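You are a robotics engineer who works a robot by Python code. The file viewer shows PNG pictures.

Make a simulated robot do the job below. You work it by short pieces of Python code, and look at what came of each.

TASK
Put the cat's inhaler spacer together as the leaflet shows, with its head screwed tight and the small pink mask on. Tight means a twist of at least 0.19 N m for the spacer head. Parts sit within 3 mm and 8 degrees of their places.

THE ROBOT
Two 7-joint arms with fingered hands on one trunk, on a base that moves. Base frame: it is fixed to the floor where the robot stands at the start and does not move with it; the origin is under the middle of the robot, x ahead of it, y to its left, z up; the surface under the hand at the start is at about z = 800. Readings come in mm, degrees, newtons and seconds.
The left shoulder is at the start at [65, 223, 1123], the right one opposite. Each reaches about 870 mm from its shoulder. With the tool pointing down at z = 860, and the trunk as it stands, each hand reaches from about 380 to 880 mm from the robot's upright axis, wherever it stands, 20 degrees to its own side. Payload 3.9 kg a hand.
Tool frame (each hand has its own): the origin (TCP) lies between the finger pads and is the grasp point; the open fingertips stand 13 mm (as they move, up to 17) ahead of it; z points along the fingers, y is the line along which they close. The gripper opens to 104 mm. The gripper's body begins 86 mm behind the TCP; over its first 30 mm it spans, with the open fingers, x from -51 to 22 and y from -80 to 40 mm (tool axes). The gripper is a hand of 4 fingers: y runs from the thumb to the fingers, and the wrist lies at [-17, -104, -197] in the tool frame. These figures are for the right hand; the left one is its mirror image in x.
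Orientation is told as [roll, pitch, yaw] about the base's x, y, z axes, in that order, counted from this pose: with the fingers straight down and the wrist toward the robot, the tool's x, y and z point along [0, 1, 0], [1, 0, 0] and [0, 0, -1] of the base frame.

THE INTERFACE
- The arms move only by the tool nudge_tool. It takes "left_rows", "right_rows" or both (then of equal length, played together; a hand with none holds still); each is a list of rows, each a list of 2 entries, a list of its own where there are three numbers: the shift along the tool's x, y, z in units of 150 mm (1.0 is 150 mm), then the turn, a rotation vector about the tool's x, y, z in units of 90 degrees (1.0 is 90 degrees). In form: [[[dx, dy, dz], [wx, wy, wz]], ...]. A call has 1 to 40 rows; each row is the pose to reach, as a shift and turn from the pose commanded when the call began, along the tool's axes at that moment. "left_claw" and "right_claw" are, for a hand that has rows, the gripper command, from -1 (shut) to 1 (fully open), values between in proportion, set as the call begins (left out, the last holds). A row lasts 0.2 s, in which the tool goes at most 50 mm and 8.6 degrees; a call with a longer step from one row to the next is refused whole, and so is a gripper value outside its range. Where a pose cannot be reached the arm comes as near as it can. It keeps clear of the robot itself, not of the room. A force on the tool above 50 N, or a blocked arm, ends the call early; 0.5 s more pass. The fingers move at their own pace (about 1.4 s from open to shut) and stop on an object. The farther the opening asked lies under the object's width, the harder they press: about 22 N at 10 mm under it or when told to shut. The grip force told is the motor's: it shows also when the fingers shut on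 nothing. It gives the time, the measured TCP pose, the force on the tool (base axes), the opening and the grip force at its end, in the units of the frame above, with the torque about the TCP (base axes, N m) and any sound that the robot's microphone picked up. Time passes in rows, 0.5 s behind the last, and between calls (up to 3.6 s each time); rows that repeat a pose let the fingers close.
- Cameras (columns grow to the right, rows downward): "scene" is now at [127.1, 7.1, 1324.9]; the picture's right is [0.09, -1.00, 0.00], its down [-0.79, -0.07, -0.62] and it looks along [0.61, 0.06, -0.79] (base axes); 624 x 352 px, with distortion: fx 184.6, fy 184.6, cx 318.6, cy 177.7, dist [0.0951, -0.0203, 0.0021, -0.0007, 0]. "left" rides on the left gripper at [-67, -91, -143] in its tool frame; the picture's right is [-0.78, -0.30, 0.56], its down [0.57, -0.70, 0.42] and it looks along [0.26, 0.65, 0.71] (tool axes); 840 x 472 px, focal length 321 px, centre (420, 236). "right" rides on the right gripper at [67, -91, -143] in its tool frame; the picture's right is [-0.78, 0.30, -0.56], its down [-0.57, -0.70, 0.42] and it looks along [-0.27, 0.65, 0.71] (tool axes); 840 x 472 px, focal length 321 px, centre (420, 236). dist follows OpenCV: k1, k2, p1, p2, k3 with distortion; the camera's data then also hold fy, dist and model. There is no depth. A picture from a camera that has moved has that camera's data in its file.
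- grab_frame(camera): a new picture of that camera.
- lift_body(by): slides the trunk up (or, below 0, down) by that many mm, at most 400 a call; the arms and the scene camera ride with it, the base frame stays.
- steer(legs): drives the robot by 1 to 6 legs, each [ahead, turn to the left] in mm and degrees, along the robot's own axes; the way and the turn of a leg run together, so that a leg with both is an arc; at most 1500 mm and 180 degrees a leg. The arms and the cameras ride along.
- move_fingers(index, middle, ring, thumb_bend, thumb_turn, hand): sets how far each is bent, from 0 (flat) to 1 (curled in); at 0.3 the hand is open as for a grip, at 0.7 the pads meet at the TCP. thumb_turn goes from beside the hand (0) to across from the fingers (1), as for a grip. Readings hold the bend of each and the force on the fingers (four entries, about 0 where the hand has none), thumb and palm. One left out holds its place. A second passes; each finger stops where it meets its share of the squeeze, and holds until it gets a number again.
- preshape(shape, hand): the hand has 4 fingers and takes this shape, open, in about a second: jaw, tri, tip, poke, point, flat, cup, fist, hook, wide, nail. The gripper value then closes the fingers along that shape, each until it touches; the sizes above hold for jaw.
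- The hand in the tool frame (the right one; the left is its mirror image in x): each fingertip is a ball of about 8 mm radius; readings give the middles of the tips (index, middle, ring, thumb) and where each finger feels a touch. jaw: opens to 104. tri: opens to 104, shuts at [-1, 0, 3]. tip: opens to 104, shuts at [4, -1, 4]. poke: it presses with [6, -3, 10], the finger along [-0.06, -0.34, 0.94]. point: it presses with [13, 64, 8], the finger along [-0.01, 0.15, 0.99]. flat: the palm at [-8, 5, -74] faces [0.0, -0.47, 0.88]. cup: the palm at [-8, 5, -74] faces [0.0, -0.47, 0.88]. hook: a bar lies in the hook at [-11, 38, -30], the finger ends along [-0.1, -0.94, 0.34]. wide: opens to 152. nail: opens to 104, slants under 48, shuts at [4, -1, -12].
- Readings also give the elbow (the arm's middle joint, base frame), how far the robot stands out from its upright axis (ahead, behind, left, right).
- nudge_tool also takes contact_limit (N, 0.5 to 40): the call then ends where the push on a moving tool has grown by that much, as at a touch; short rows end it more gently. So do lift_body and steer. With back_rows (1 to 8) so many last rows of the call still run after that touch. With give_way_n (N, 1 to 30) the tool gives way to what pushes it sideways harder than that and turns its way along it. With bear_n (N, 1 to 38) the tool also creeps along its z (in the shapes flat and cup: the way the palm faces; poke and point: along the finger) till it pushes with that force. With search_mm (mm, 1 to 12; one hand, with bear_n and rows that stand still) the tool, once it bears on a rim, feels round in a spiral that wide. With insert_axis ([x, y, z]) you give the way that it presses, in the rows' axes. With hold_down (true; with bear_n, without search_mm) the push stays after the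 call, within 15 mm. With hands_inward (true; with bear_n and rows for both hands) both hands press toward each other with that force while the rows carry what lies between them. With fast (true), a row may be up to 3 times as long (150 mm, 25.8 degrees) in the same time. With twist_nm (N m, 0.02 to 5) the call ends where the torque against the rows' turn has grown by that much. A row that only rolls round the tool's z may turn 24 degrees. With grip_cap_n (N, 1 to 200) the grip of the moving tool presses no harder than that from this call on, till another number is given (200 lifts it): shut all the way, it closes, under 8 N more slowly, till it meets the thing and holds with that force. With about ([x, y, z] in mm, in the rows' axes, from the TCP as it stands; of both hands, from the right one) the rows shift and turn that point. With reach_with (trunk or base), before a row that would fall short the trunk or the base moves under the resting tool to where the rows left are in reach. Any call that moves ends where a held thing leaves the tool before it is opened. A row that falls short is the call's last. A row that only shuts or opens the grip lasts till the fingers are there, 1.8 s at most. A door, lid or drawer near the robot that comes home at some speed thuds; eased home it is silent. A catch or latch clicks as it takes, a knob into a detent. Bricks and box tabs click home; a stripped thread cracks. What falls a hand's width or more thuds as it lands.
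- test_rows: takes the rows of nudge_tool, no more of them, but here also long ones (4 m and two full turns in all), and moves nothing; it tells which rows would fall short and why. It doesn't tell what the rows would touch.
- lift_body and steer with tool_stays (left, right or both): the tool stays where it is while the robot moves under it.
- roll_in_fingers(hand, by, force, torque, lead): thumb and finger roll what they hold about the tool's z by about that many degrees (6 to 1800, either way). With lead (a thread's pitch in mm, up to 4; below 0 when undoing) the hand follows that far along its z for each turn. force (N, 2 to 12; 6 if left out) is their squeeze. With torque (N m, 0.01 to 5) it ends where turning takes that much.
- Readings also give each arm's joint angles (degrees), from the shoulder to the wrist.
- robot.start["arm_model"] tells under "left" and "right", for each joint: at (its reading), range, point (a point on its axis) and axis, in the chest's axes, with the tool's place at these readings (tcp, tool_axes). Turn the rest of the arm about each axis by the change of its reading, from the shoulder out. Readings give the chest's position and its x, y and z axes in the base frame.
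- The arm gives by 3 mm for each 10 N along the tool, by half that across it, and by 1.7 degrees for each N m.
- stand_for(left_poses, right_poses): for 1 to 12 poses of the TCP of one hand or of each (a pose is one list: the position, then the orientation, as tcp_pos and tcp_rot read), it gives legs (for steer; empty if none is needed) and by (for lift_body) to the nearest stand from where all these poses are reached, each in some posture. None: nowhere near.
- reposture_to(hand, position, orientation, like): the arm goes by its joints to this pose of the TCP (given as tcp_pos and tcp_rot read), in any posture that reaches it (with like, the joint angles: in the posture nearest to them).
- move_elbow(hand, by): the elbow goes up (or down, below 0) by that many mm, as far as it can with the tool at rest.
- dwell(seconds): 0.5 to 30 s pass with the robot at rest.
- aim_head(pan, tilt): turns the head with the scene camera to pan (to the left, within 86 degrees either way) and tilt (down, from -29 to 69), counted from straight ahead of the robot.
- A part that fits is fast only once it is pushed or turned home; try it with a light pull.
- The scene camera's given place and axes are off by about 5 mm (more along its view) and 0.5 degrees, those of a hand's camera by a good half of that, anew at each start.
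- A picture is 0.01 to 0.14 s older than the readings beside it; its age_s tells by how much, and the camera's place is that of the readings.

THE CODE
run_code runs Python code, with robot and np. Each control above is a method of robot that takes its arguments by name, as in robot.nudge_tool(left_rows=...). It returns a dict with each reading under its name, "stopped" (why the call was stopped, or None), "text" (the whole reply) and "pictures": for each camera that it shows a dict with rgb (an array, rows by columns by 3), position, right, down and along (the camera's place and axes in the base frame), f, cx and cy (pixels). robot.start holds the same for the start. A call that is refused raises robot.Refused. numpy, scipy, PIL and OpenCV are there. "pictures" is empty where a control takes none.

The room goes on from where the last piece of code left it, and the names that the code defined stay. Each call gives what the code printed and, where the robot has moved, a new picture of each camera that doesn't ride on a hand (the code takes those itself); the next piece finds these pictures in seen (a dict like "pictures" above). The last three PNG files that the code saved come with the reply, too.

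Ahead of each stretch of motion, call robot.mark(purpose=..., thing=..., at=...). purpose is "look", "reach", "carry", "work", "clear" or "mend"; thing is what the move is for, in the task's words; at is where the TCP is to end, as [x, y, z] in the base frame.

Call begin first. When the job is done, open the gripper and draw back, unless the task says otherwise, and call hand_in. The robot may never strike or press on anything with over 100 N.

Request:
begin()

```text
The code runs in /workdir/runs/start0.
t: 0.0
left_tcp_pos: [371.0, 479.9, 1103.1]
left_tcp_rot: [0.0, 0.0, 0.0]
left_wrist_force: [0.1, 0.4, 0.6]
left_wrist_torque: [0.01, -0.01, 0.04]
left_gripper_width: 103.9
left_gripper_force: 0.0
left_shape: jaw
left_bend: [0.3, 0.3, 0.3, 0.3, 0.98]
left_finger forces: [0.0, 0.1, 0.0, 0.0, 0.1, 0.0]
left_fingertips: [[-11.5, 58.8, 3.2], [10.9, 60.9, 3.3], [34.8, 59.9, 0.2], [-0.2, -60.4, 0.2]]
left_joint angles: [-13.9, 66.0, 59.5, 128.6, 84.9, -103.7, 15.5]
left_elbow: [37.7, 497.0, 1029.3]
right_tcp_pos: [504.8, 0.5, 1027.1]
right_tcp_rot: [0.0, -0.1, 0.0]
right_wrist_force: [-0.3, 0.5, 0.1]
right_wrist_torque: [0.01, 0.05, 0.02]
right_gripper_width: 103.5
right_gripper_force: 0.1
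right_shape: jaw
right_bend: [0.3, 0.3, 0.3, 0.3, 0.98]
right_finger forces: [0.1, 0.0, 0.0, 0.0, 0.0, 0.0]
right_fingertips: [[11.6, 58.7, 3.1], [-12.0, 60.1, 3.8], [-34.9, 58.9, -0.1], [-0.5, -60.1, 0.5]]
right_joint angles: [84.8, 50.5, -56.7, 108.7, -115.8, 93.3, -108.1]
right_elbow: [344.8, -349.9, 1173.0]
trunk travel left (down, up): [-575.0, 365.0]
robot x, y, heading: [-0.5, -3.8, 0.2]
stands out: [583.0, 235.0, 562.0, 418.0]
chest position: [0.4, -0.2, 1122.7]
chest axes: [[1.0, 0.0, -0.0001], [0.0, 1.0, -0.0001], [0.0001, 0.0001, 1.0]]
head pan, tilt: [5.1, 52.0]
at 0 s; pictures: scene
```

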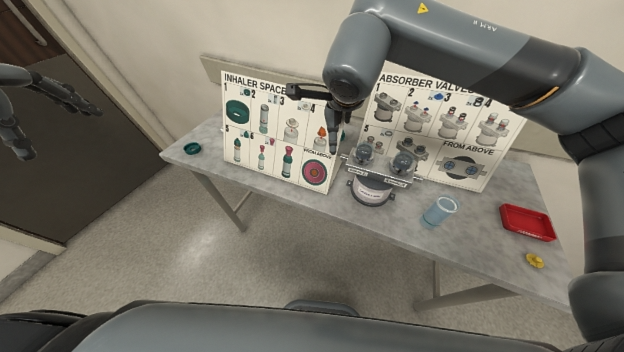

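```python
from PIL import Image
import cv2, json
print(robot.start.keys())
print(robot.start['text'])
def save(p, name, scale=1, crop=None):
    im = p['rgb'] if isinstance(p, dict) else p
    if crop is not None:
        x0,y0,x1,y1 = crop
        im = im[y0:y1, x0:x1]
    if scale!=1:
        im = cv2.resize(np.ascontiguousarray(im), None, fx=scale, fy=scale, interpolation=cv2.INTER_CUBIC)
    Image.fromarray(im).save(name)
s = robot.grab_frame(camera='scene')
print(s.keys())
print({k:v for k,v in s['pictures']['scene'].items() if k!='rgb'})
l = robot.grab_frame(camera='left')
r = robot.grab_frame(camera='right')
save(s['pictures']['scene'],'s.png',3)
save(l['pictures']['left'],'l.png',1.5)
save(r['pictures']['right'],'r.png',1.5)
print({k:v for k,v in r['pictures']['right'].items() if k!='rgb'})
print(robot.start['arm_model'])
```

```text
dict_keys(['stopped', 'text', 't', 'left_tcp_pos', 'left_tcp_rot', 'left_wrist_force', 'left_wrist_torque', 'left_gripper_width', 'left_gripper_force', 'left_shape', 'left_bend', 'left_finger forces', 'left_fingertips', 'left_joint angles', 'left_elbow', 'right_tcp_pos', 'right_tcp_rot', 'right_wrist_force', 'right_wrist_torque', 'right_gripper_width', 'right_gripper_force', 'right_shape', 'right_bend', 'right_finger forces', 'right_fingertips', 'right_joint angles', 'right_elbow', 'trunk travel left (down, up)', 'robot x, y, heading', 'stands out', 'chest position', 'chest axes', 'head pan, tilt', 'pictures', 'arm_model'])
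t: 0.0
left_tcp_pos: [371.0, 479.9, 1103.1]
left_tcp_rot: [0.0, 0.0, 0.0]
left_wrist_force: [0.1, 0.4, 0.6]
left_wrist_torque: [0.01, -0.01, 0.04]
left_gripper_width: 103.9
left_gripper_force: 0.0
left_shape: jaw
left_bend: [0.3, 0.3, 0.3, 0.3, 0.98]
left_finger forces: [0.0, 0.1, 0.0, 0.0, 0.1, 0.0]
left_fingertips: [[-11.5, 58.8, 3.2], [10.9, 60.9, 3.3], [34.8, 59.9, 0.2], [-0.2, -60.4, 0.2]]
left_joint angles: [-13.9, 66.0, 59.5, 128.6, 84.9, -103.7, 15.5]
left_elbow: [37.7, 497.0, 1029.3]
right_tcp_pos: [504.8, 0.5, 1027.1]
right_tcp_rot: [0.0, -0.1, 0.0]
right_wrist_force: [-0.3, 0.5, 0.1]
right_wrist_torque: [0.01, 0.05, 0.02]
right_gripper_width: 103.5
right_gripper_force: 0.1
right_shape: jaw
right_bend: [0.3, 0.3, 0.3, 0.3, 0.98]
right_finger forces: [0.1, 0.0, 0.0, 0.0, 0.0, 0.0]
right_fingertips: [[11.6, 58.7, 3.1], [-12.0, 60.1, 3.8], [-34.9, 58.9, -0.1], [-0.5, -60.1, 0.5]]
right_joint angles: [84.8, 50.5, -56.7, 108.7, -115.8, 93.3, -108.1]
right_elbow: [344.8, -349.9, 1173.0]
trunk travel left (down, up): [-575.0, 365.0]
robot x, y, heading: [-0.5, -3.8, 0.2]
stands out: [583.0, 235.0, 562.0, 418.0]
chest position: [0.4, -0.2, 1122.7]
chest axes: [[1.0, 0.0, -0.0001], [0.0, 1.0, -0.0001], [0.0001, 0.0001, 1.0]]
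head pan, tilt: [5.1, 52.0]
dict_keys(['stopped', 'text', 'taken', 'pictures'])
{'position': array([ 127.1,    7.1, 1324.9]), 'right': array([ 8.95e-02, -9.96e-01,  1.00e-04]), 'down': array([-0.785 , -0.0706, -0.6154]), 'along': array([ 0.613 ,  0.055 , -0.7882]), 'f': 184.6, 'cx': 318.6, 'cy': 177.7, 'fy': 184.6, 'dist': array([ 0.0951, -0.0203,  0.0021, -0.0007,  0.    ]), 'model': 'radial', 'age_s': 0.052}
{'position': array([ 415.2,   67.1, 1170. ]), 'right': array([ 0.2962, -0.7755,  0.5576]), 'down': array([-0.7003, -0.5733, -0.4253]), 'along': array([ 0.6494, -0.2645, -0.713 ]), 'f': 321.1, 'cx': 420.0, 'cy': 236.0, 'age_s': 0.049}
{'left': {'at': [-13.94, 66.01, 59.55, 128.58, 84.93, -103.66, 15.49], 'range': [[-66.0, 170.0], [-23.0, 147.0], [-147.0, 147.0], [2.0, 144.0], [-164.0, 164.0], [-115.0, 115.0], [-172.0, 172.0]], 'point': [[69.8, 153.4, 0.1], [64.9, 222.7, 0.7], [51.1, 301.5, -33.0], [38.3, 496.9, -92.1], [112.7, 497.1, -6.9], [266.2, 496.2, 177.3], [299.3, 496.2, 133.4]], 'axis': [[0.0, -0.9553, -0.2956], [0.9706, 0.0712, -0.23], [0.1586, -0.9079, 0.388], [0.7449, -0.1479, -0.6506], [-0.6055, 0.2596, -0.7523], [-0.2133, -0.9637, -0.1609], [-0.602, 0.0, 0.7985]], 'slides': [False, False, False, False, False, False, False], 'tcp': [370.7, 479.4, -19.2], 'tool_axes': [[0.0001, 1.0, 0.0001], [1.0, -0.0001, 0.0003], [0.0003, 0.0001, -1.0]]}, 'right': {'at': [84.78, 50.47, -56.71, 108.67, -115.77, 93.28, -108.14], 'range': [[-66.0, 170.0], [-23.0, 147.0], [-147.0, 147.0], [2.0, 144.0], [-164.0, 164.0], [-115.0, 115.0], [-172.0, 172.0]], 'point': [[69.8, -153.7, 0.1], [90.3, -217.7, 17.9], [162.5, -265.1, 25.7], [346.1, -351.5, 52.0], [397.7, -255.6, 82.6], [400.5, -16.6, 101.3], [433.6, -16.6, 57.4]], 'axis': [[0.0, -0.9554, 0.2954], [-0.0908, -0.2942, -0.9514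], [0.8325, -0.5468, 0.0896], [-0.2241, -0.1844, 0.957], [0.2136, 0.9488, 0.2328], [-0.7589, 0.3112, -0.5721], [0.602, 0.0001, -0.7985]], 'slides': [False, False, False, False, False, False, False], 'tcp': [505.0, 0.2, -95.2], 'tool_axes': [[-0.0002, 1.0, 0.0], [1.0, 0.0002, 0.0002], [0.0002, 0.0, -1.0]]}}
at 0 s; pictures: s.png, l.png, r.png
```

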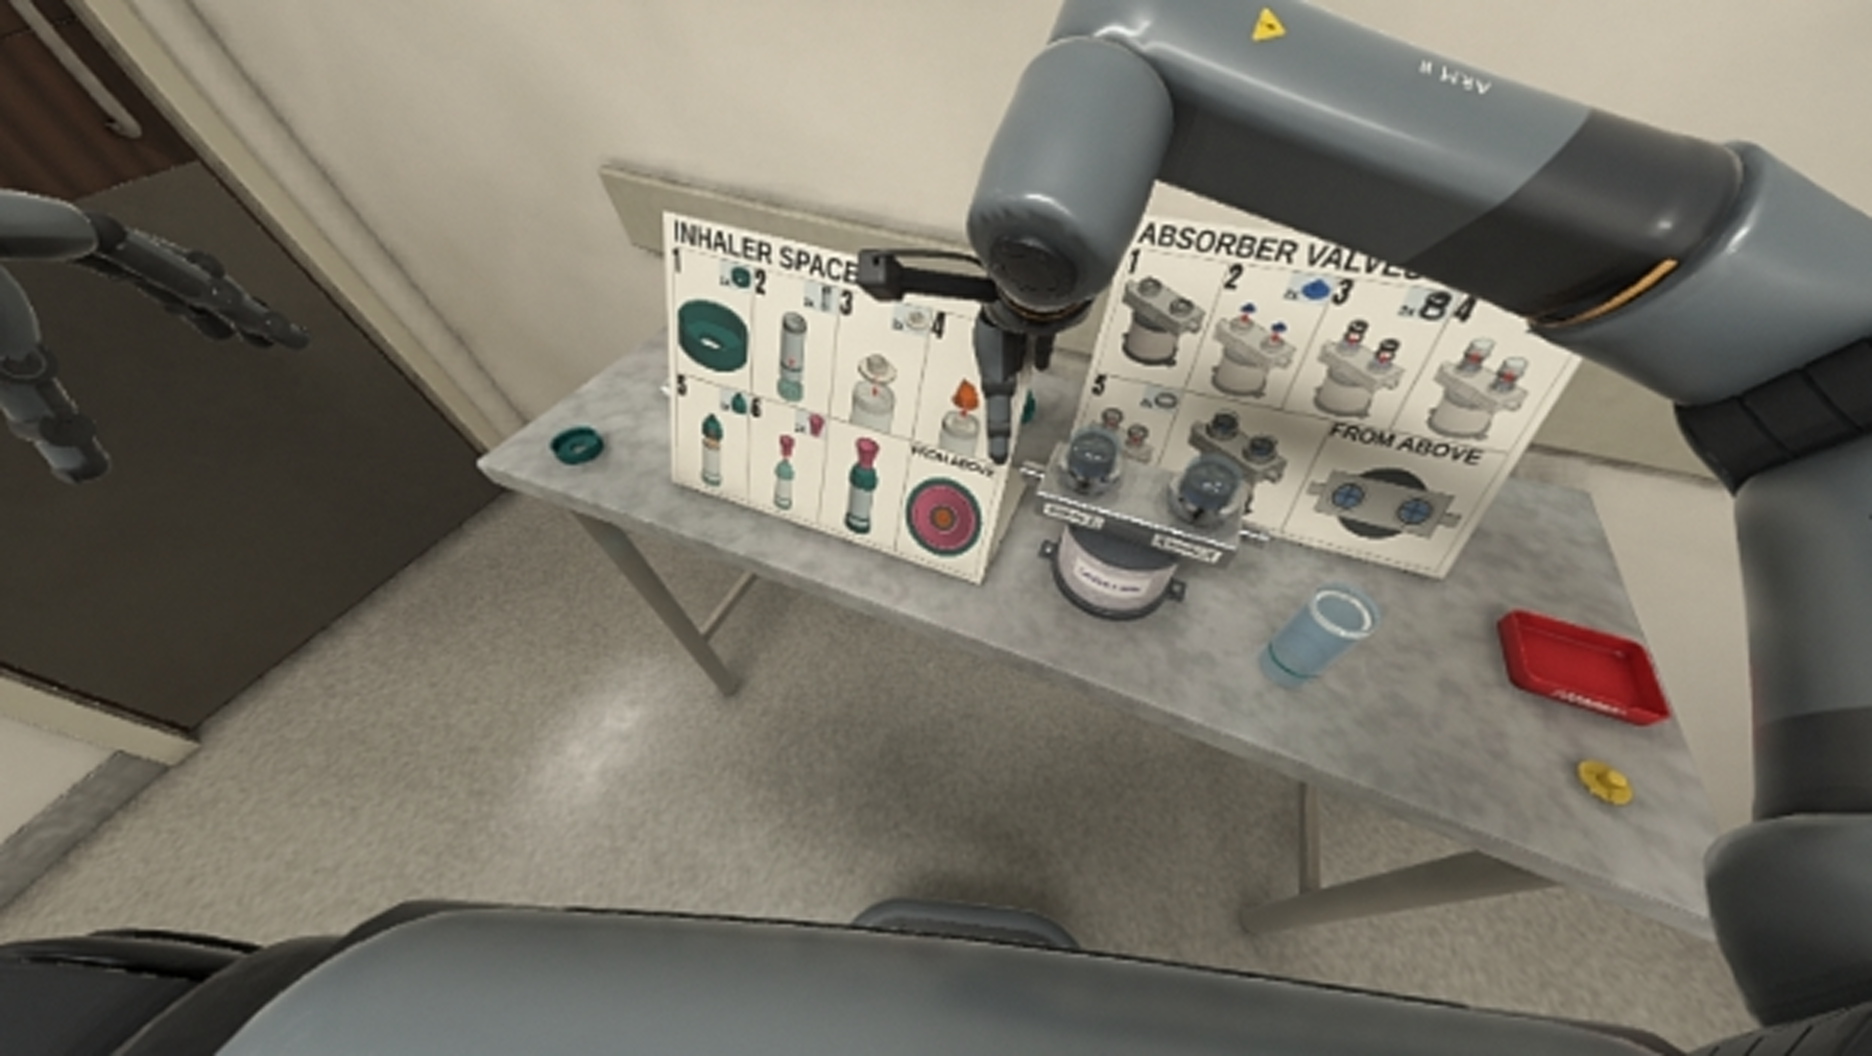

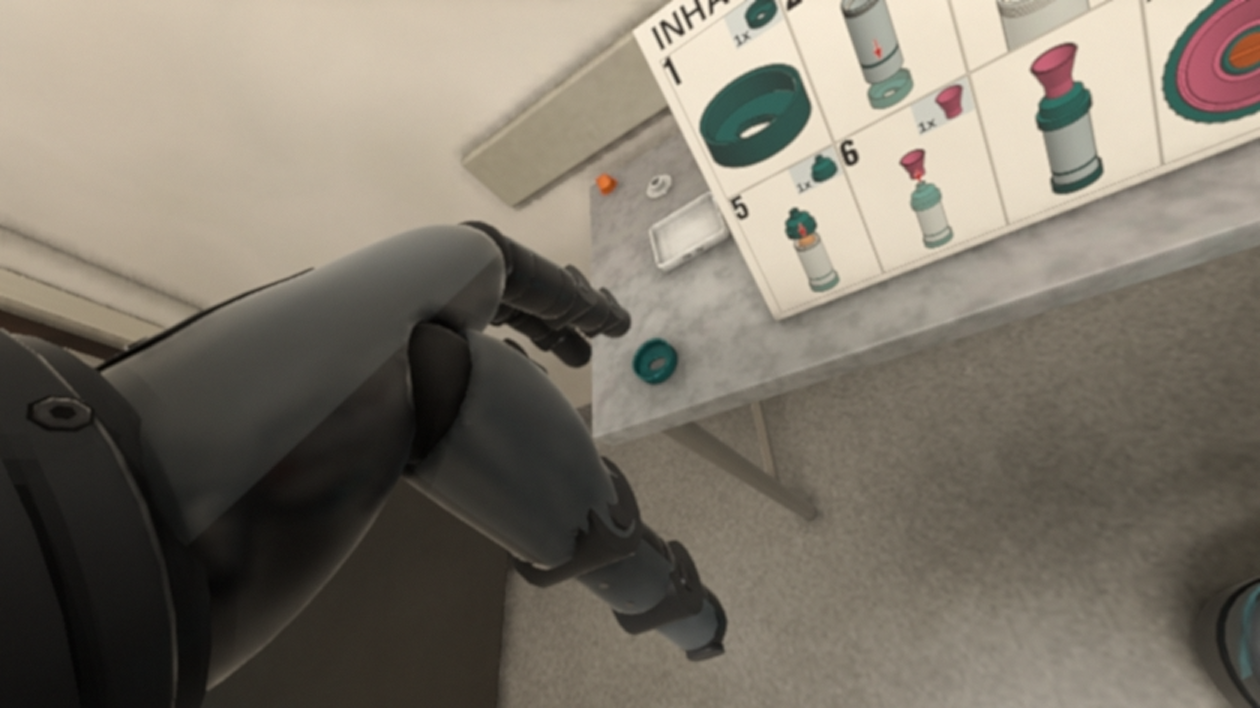

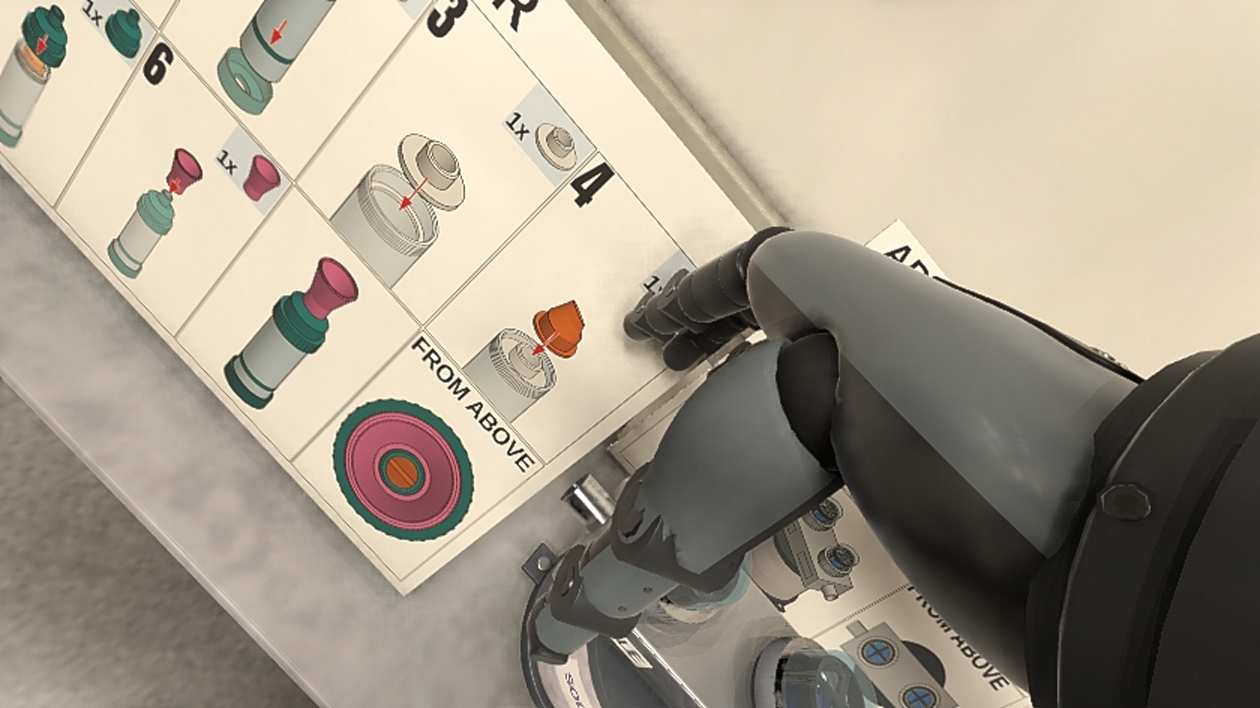

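```python
from scipy.spatial.transform import Rotation as Rot
S0=s['pictures']['scene']; L0=l['pictures']['left']; R0=r['pictures']['right']
def ray(p,u,v):
    if 'dist' in p and p['dist'] is not None:
        K=np.array([[p['f'],0,p['cx']],[0,p.get('fy',p['f']),p['cy']],[0,0,1]])
        xy=cv2.undistortPointsIter(np.array([[[u,v]]],float),K,np.array(p['dist'],float),None,None,(cv2.TERM_CRITERIA_COUNT|cv2.TERM_CRITERIA_EPS,100,1e-9))[0,0]
    else:
        xy=np.array([(u-p['cx'])/p['f'],(v-p['cy'])/p['f']])
    d=np.array(p['right'])*xy[0]+np.array(p['down'])*xy[1]+np.array(p['along'])
    return np.array(p['position'],float), d/np.linalg.norm(d)
def hit(p,u,v,z=800):
    o,d=ray(p,u,v); return o+d*(z-o[2])/d[2]
def proj(p,X):
    X=np.atleast_2d(np.array(X,float))-np.array(p['position'])
    c=np.stack([X@np.array(p['right']),X@np.array(p['down']),X@np.array(p['along'])],1)
    x=c[:,0]/c[:,2]; y=c[:,1]/c[:,2]
    if 'dist' in p and p['dist'] is not None:
        k1,k2,p1,p2,k3=p['dist']; r2=x*x+y*y
        f=1+k1*r2+k2*r2**2+k3*r2**3
        x,y=x*f+2*p1*x*y+p2*(r2+2*x*x), y*f+p1*(r2+2*y*y)+2*p2*x*y
    return np.stack([p['f']*x+p['cx'],p.get('fy',p['f'])*y+p['cy']],1)
def tri(obs):
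    A=np.zeros((3,3));b=np.zeros(3)
    rs=[ray(*o) for o in obs]
    for o,d in rs:
        M=np.eye(3)-np.outer(d,d);A+=M;b+=M@o
    X=np.linalg.solve(A,b)
    return X,[np.linalg.norm(np.cross(X-o,d)) for o,d in rs]
np.set_printoptions(precision=1,suppress=True)
for n,(u,v) in dict(ring=(577/3,447/3),tcornerFL=(478/3,463/3),tubeb=(1290/3,665/3),yellow=(1605/3,783/3),leafBL=(672/3,482/3),leafBR=(981/3,583/3),leaf2BR=(1444/3,577/3),tBR=(1590/3,492/3),edge1=(1200/3,742/3),absorber=(1115/3,575/3),green=(1030/3,410/3),red=(1585/3,670/3)).items():
    print(n,hit(S0,u,v,800))
for n,(u,v) in dict(ring=(655/1.5,362/1.5),orange=(606/1.5,185/1.5),white=(658/1.5,186/1.5),tcornerFL=(595/1.5,437/1.5),tcornerBL=(590/1.5,186/1.5),leafBL=(779/1.5,320/1.5),tray=(690/1.5,232/1.5)).items():
    print(n,hit(L0,u,v,800))
print('leafTL',tri([(S0,664/3,211/3),(L0,635/1.5,31/1.5)]))
print('leafBL',tri([(S0,672/3,482/3),(L0,779/1.5,320/1.5)]))
print('leafBR',tri([(S0,981/3,583/3),(R0,404/1.5,596/1.5)]))
print('leaf2TL',hit(R0,899/1.5,219/1.5,1050))
save(L0,'a.png',4,(380,0,700,280))
save(S0,'b.png',7,(200,50,420,220))
save(S0,'c.png',7,(380,130,600,300))
```

```text
ring [634.4 551.  800. ]
tcornerFL [594.2 652.  800. ]
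tubeb [ 401.1 -299.3  800. ]
yellow [ 322. -520.  800.]
leafBL [585.3 408.3 800. ]
leafBR [467.1   9.2 800. ]
leaf2BR [ 523.8 -485.5  800. ]
tBR [ 665.5 -695.9  800. ]
edge1 [ 315.7 -199.   800. ]
absorber [ 491.9 -140.4  800. ]
green [770. -43. 800.]
red [ 426.8 -563.1  800. ]
ring [649.6 551.4 800. ]
orange [1036.2  497.3  800. ]
white [933.9 426.9 800. ]
tcornerFL [607.9 663.2 800. ]
tcornerBL [1069.1  523.4  800. ]
leafBL [595.8 403.8 800. ]
tray [801.4 427.2 800. ]
leafTL (array([ 725.1,  360.6, 1066.7]), [np.float64(6.0644243151671295), np.float64(6.064424315167455)])
leafBL (array([585.7, 404.7, 806.4]), [np.float64(4.5832654309617045), np.float64(4.583265430961598)])
leafBR (array([463.9,   9.2, 805. ]), [np.float64(0.01802621895187241), np.float64(0.01802621895185847)])
leaf2TL [ 844.9 -161.1 1050. ]
at 0 s; pictures: a.png, b.png, c.png
```

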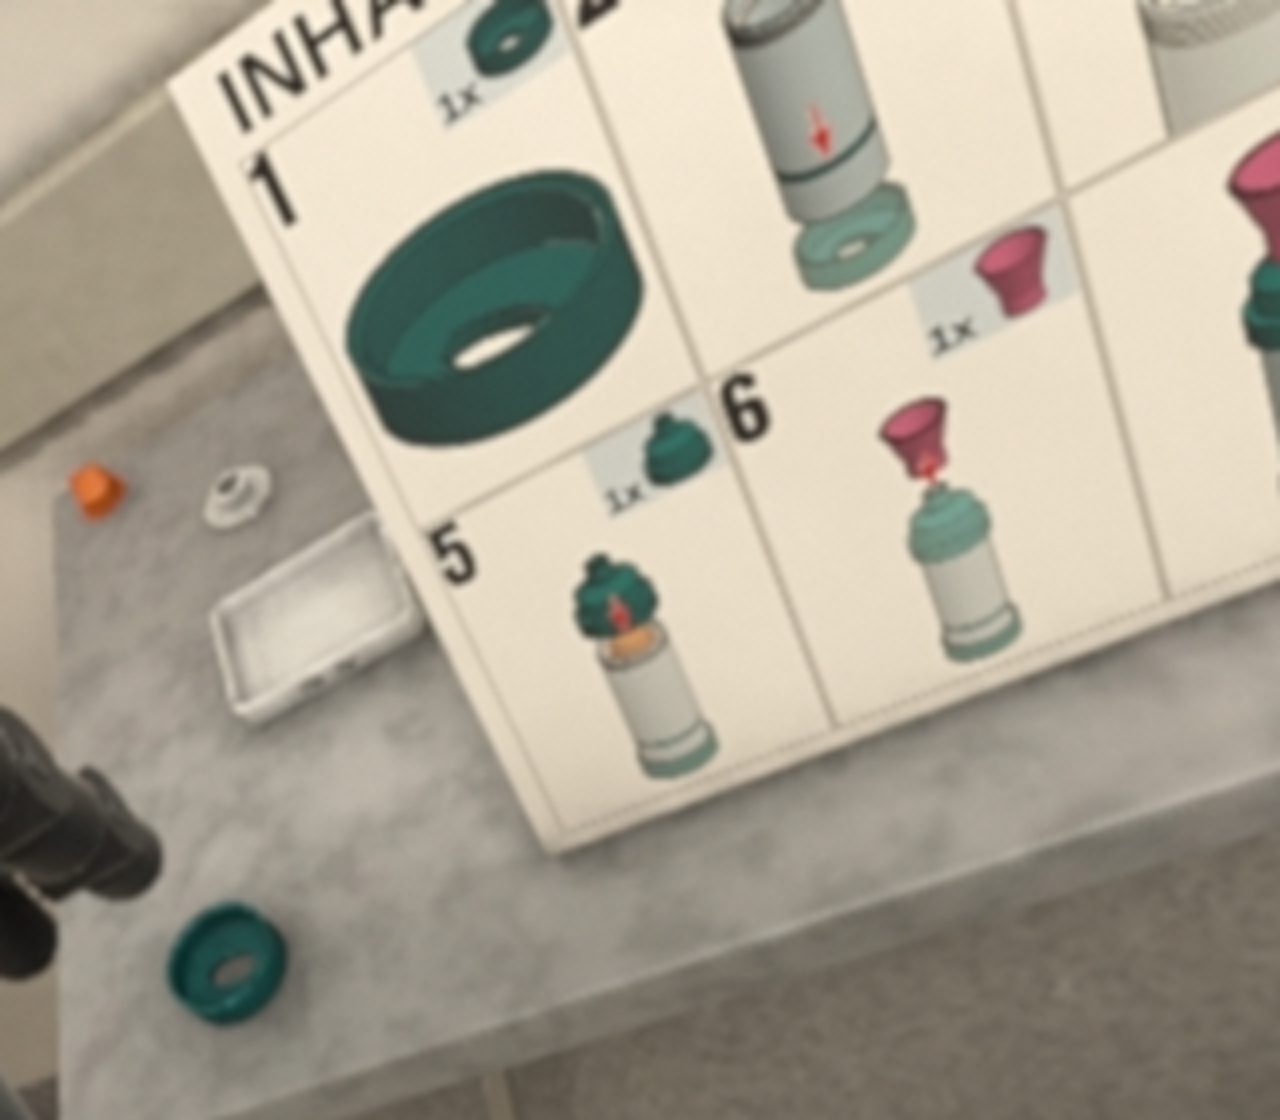

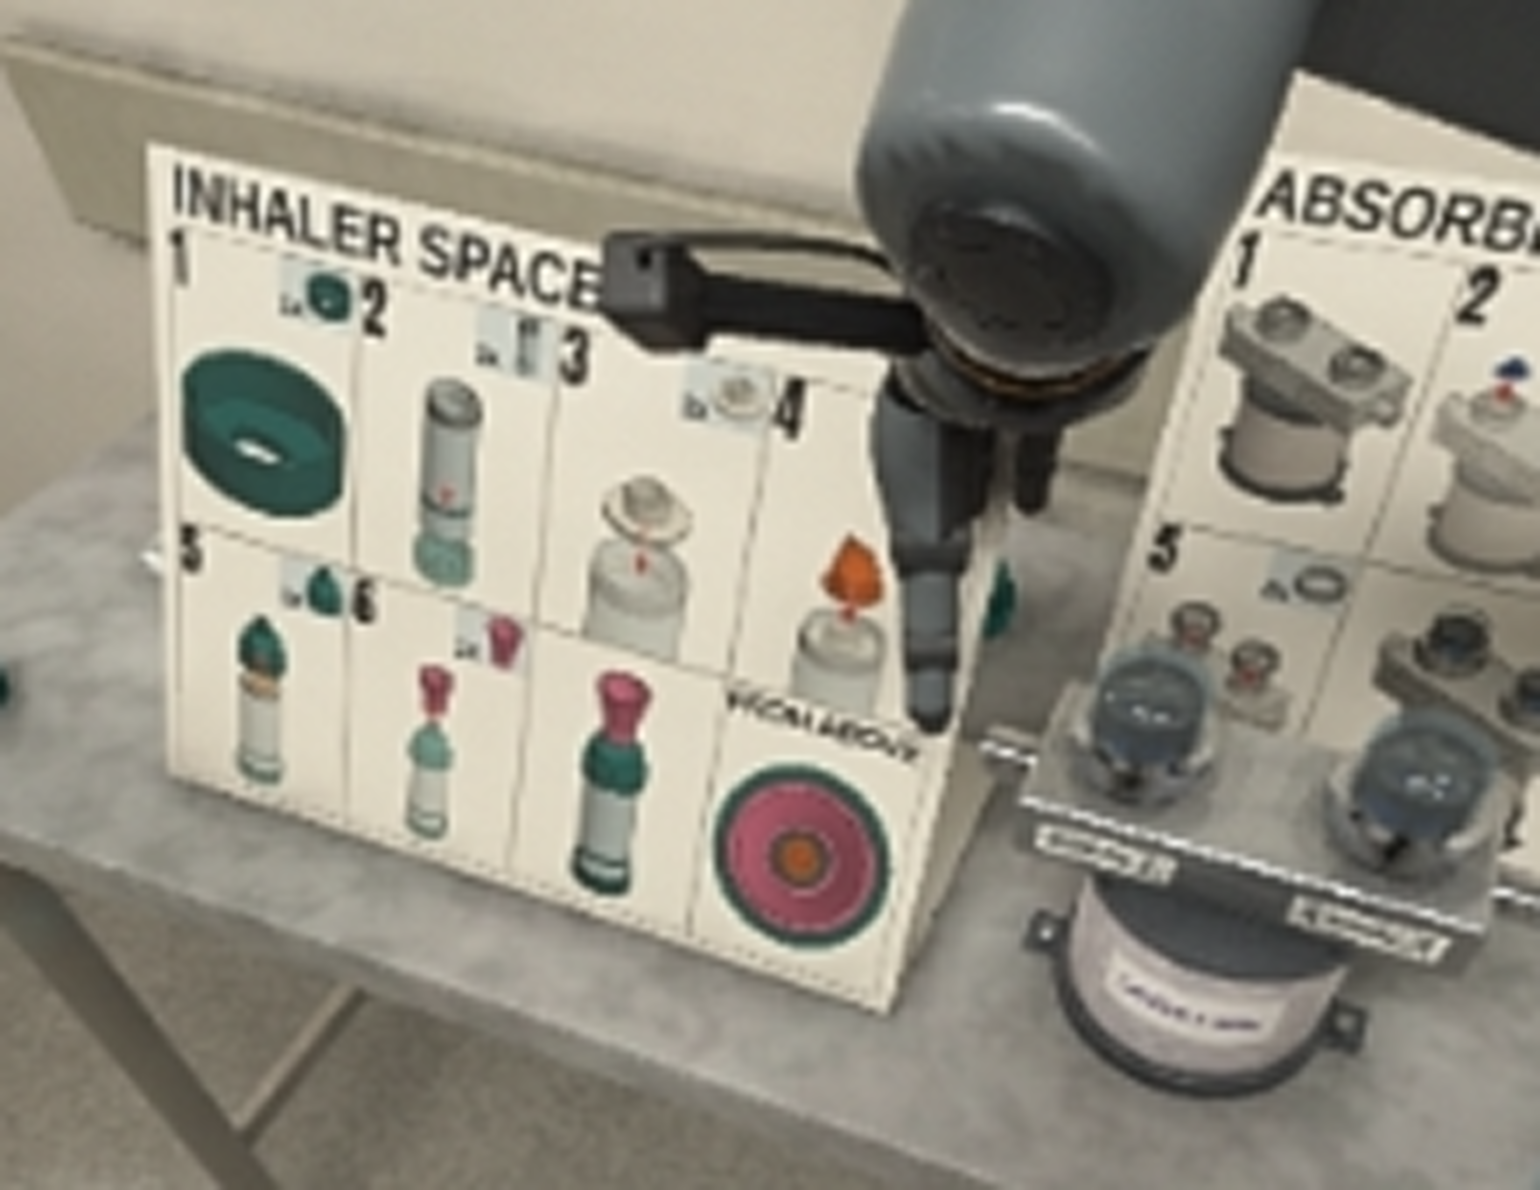

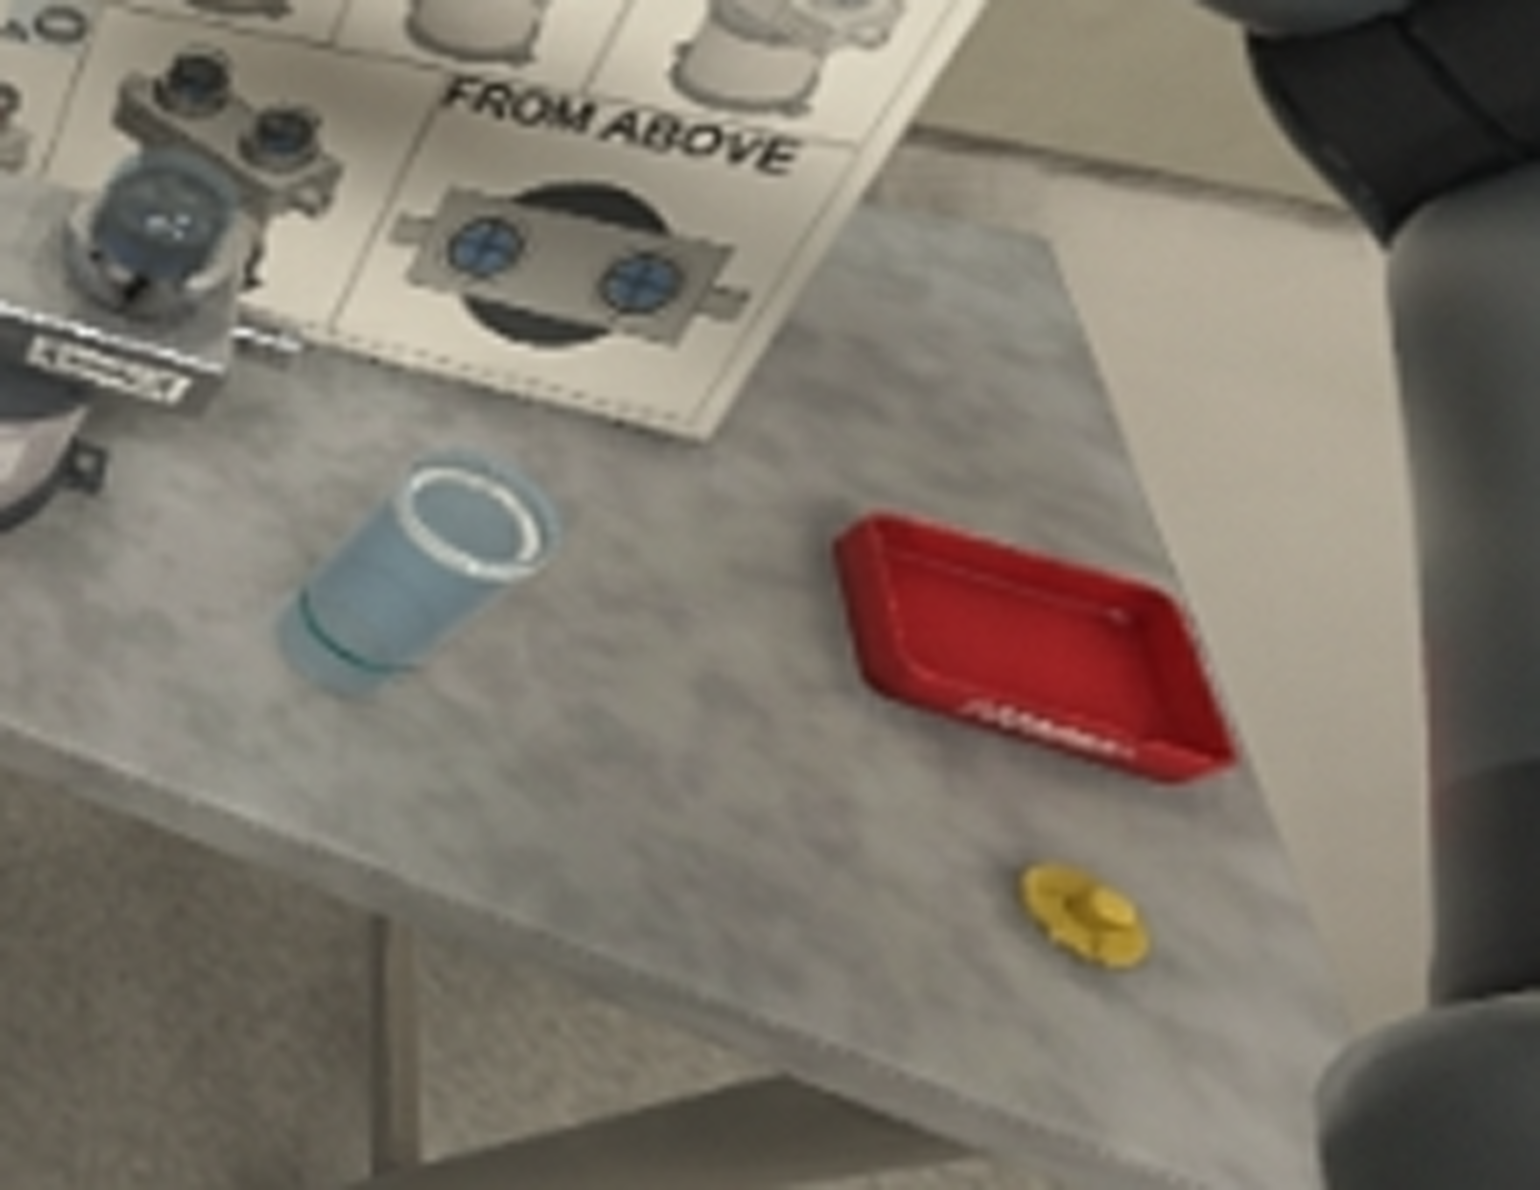

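```python
robot.mark(purpose='look',thing='pink mask and spacer head behind the leaflet',at=[505,0,1327])
res=robot.lift_body(by=300)
print(res['text'])
def grab(c): return robot.grab_frame(camera=c)['pictures'][c]
S1=grab('scene');L1=grab('left');R1=grab('right')
save(S1,'s.png',3);save(L1,'l.png',2);save(R1,'r.png',2)
```

```text
t: 4.5
left_tcp_pos: [370.2, 480.2, 1401.6]
left_tcp_rot: [0.0, 0.0, 0.0]
left_wrist_force: [0.2, 0.6, 0.5]
left_wrist_torque: [-0.02, -0.01, -0.01]
left_gripper_width: 103.9
left_gripper_force: 0.1
left_shape: jaw
left_bend: [0.3, 0.3, 0.3, 0.3, 0.98]
left_finger forces: [0.1, 0.0, 0.0, 0.0, 0.1, 0.1]
left_fingertips: [[-11.5, 58.8, 3.2], [10.9, 60.9, 3.3], [34.8, 59.9, 0.2], [-0.2, -60.4, 0.2]]
left_joint angles: [-13.7, 65.9, 59.5, 128.6, 84.8, -103.9, 15.4]
left_elbow: [38.6, 496.2, 1325.2]
right_tcp_pos: [506.3, 0.9, 1326.4]
right_tcp_rot: [0.0, -0.1, 0.0]
right_wrist_force: [-0.1, 0.2, 0.0]
right_wrist_torque: [0.01, 0.0, -0.01]
right_gripper_width: 103.5
right_gripper_force: 0.1
right_shape: jaw
right_bend: [0.3, 0.3, 0.3, 0.3, 0.98]
right_finger forces: [0.1, 0.0, 0.1, 0.0, 0.1, 0.0]
right_fingertips: [[11.6, 58.7, 3.1], [-12.0, 60.1, 3.8], [-34.8, 60.6, -0.1], [-0.5, -60.1, 0.5]]
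right_joint angles: [84.8, 50.5, -56.6, 108.7, -115.8, 93.3, -108.2]
right_elbow: [344.5, -352.8, 1474.1]
trunk travel left (down, up): [-875.0, 65.0]
robot x, y, heading: [-0.5, -3.8, 0.2]
stands out: [583.0, 235.0, 562.0, 418.0]
chest position: [-0.1, 1.3, 1421.5]
chest axes: [[1.0, 0.0, -0.0004], [0.0, 1.0, -0.0003], [0.0004, 0.0003, 1.0]]
head pan, tilt: [5.1, 52.0]
at 4 s; pictures: scene, s.png, l.png, r.png
```

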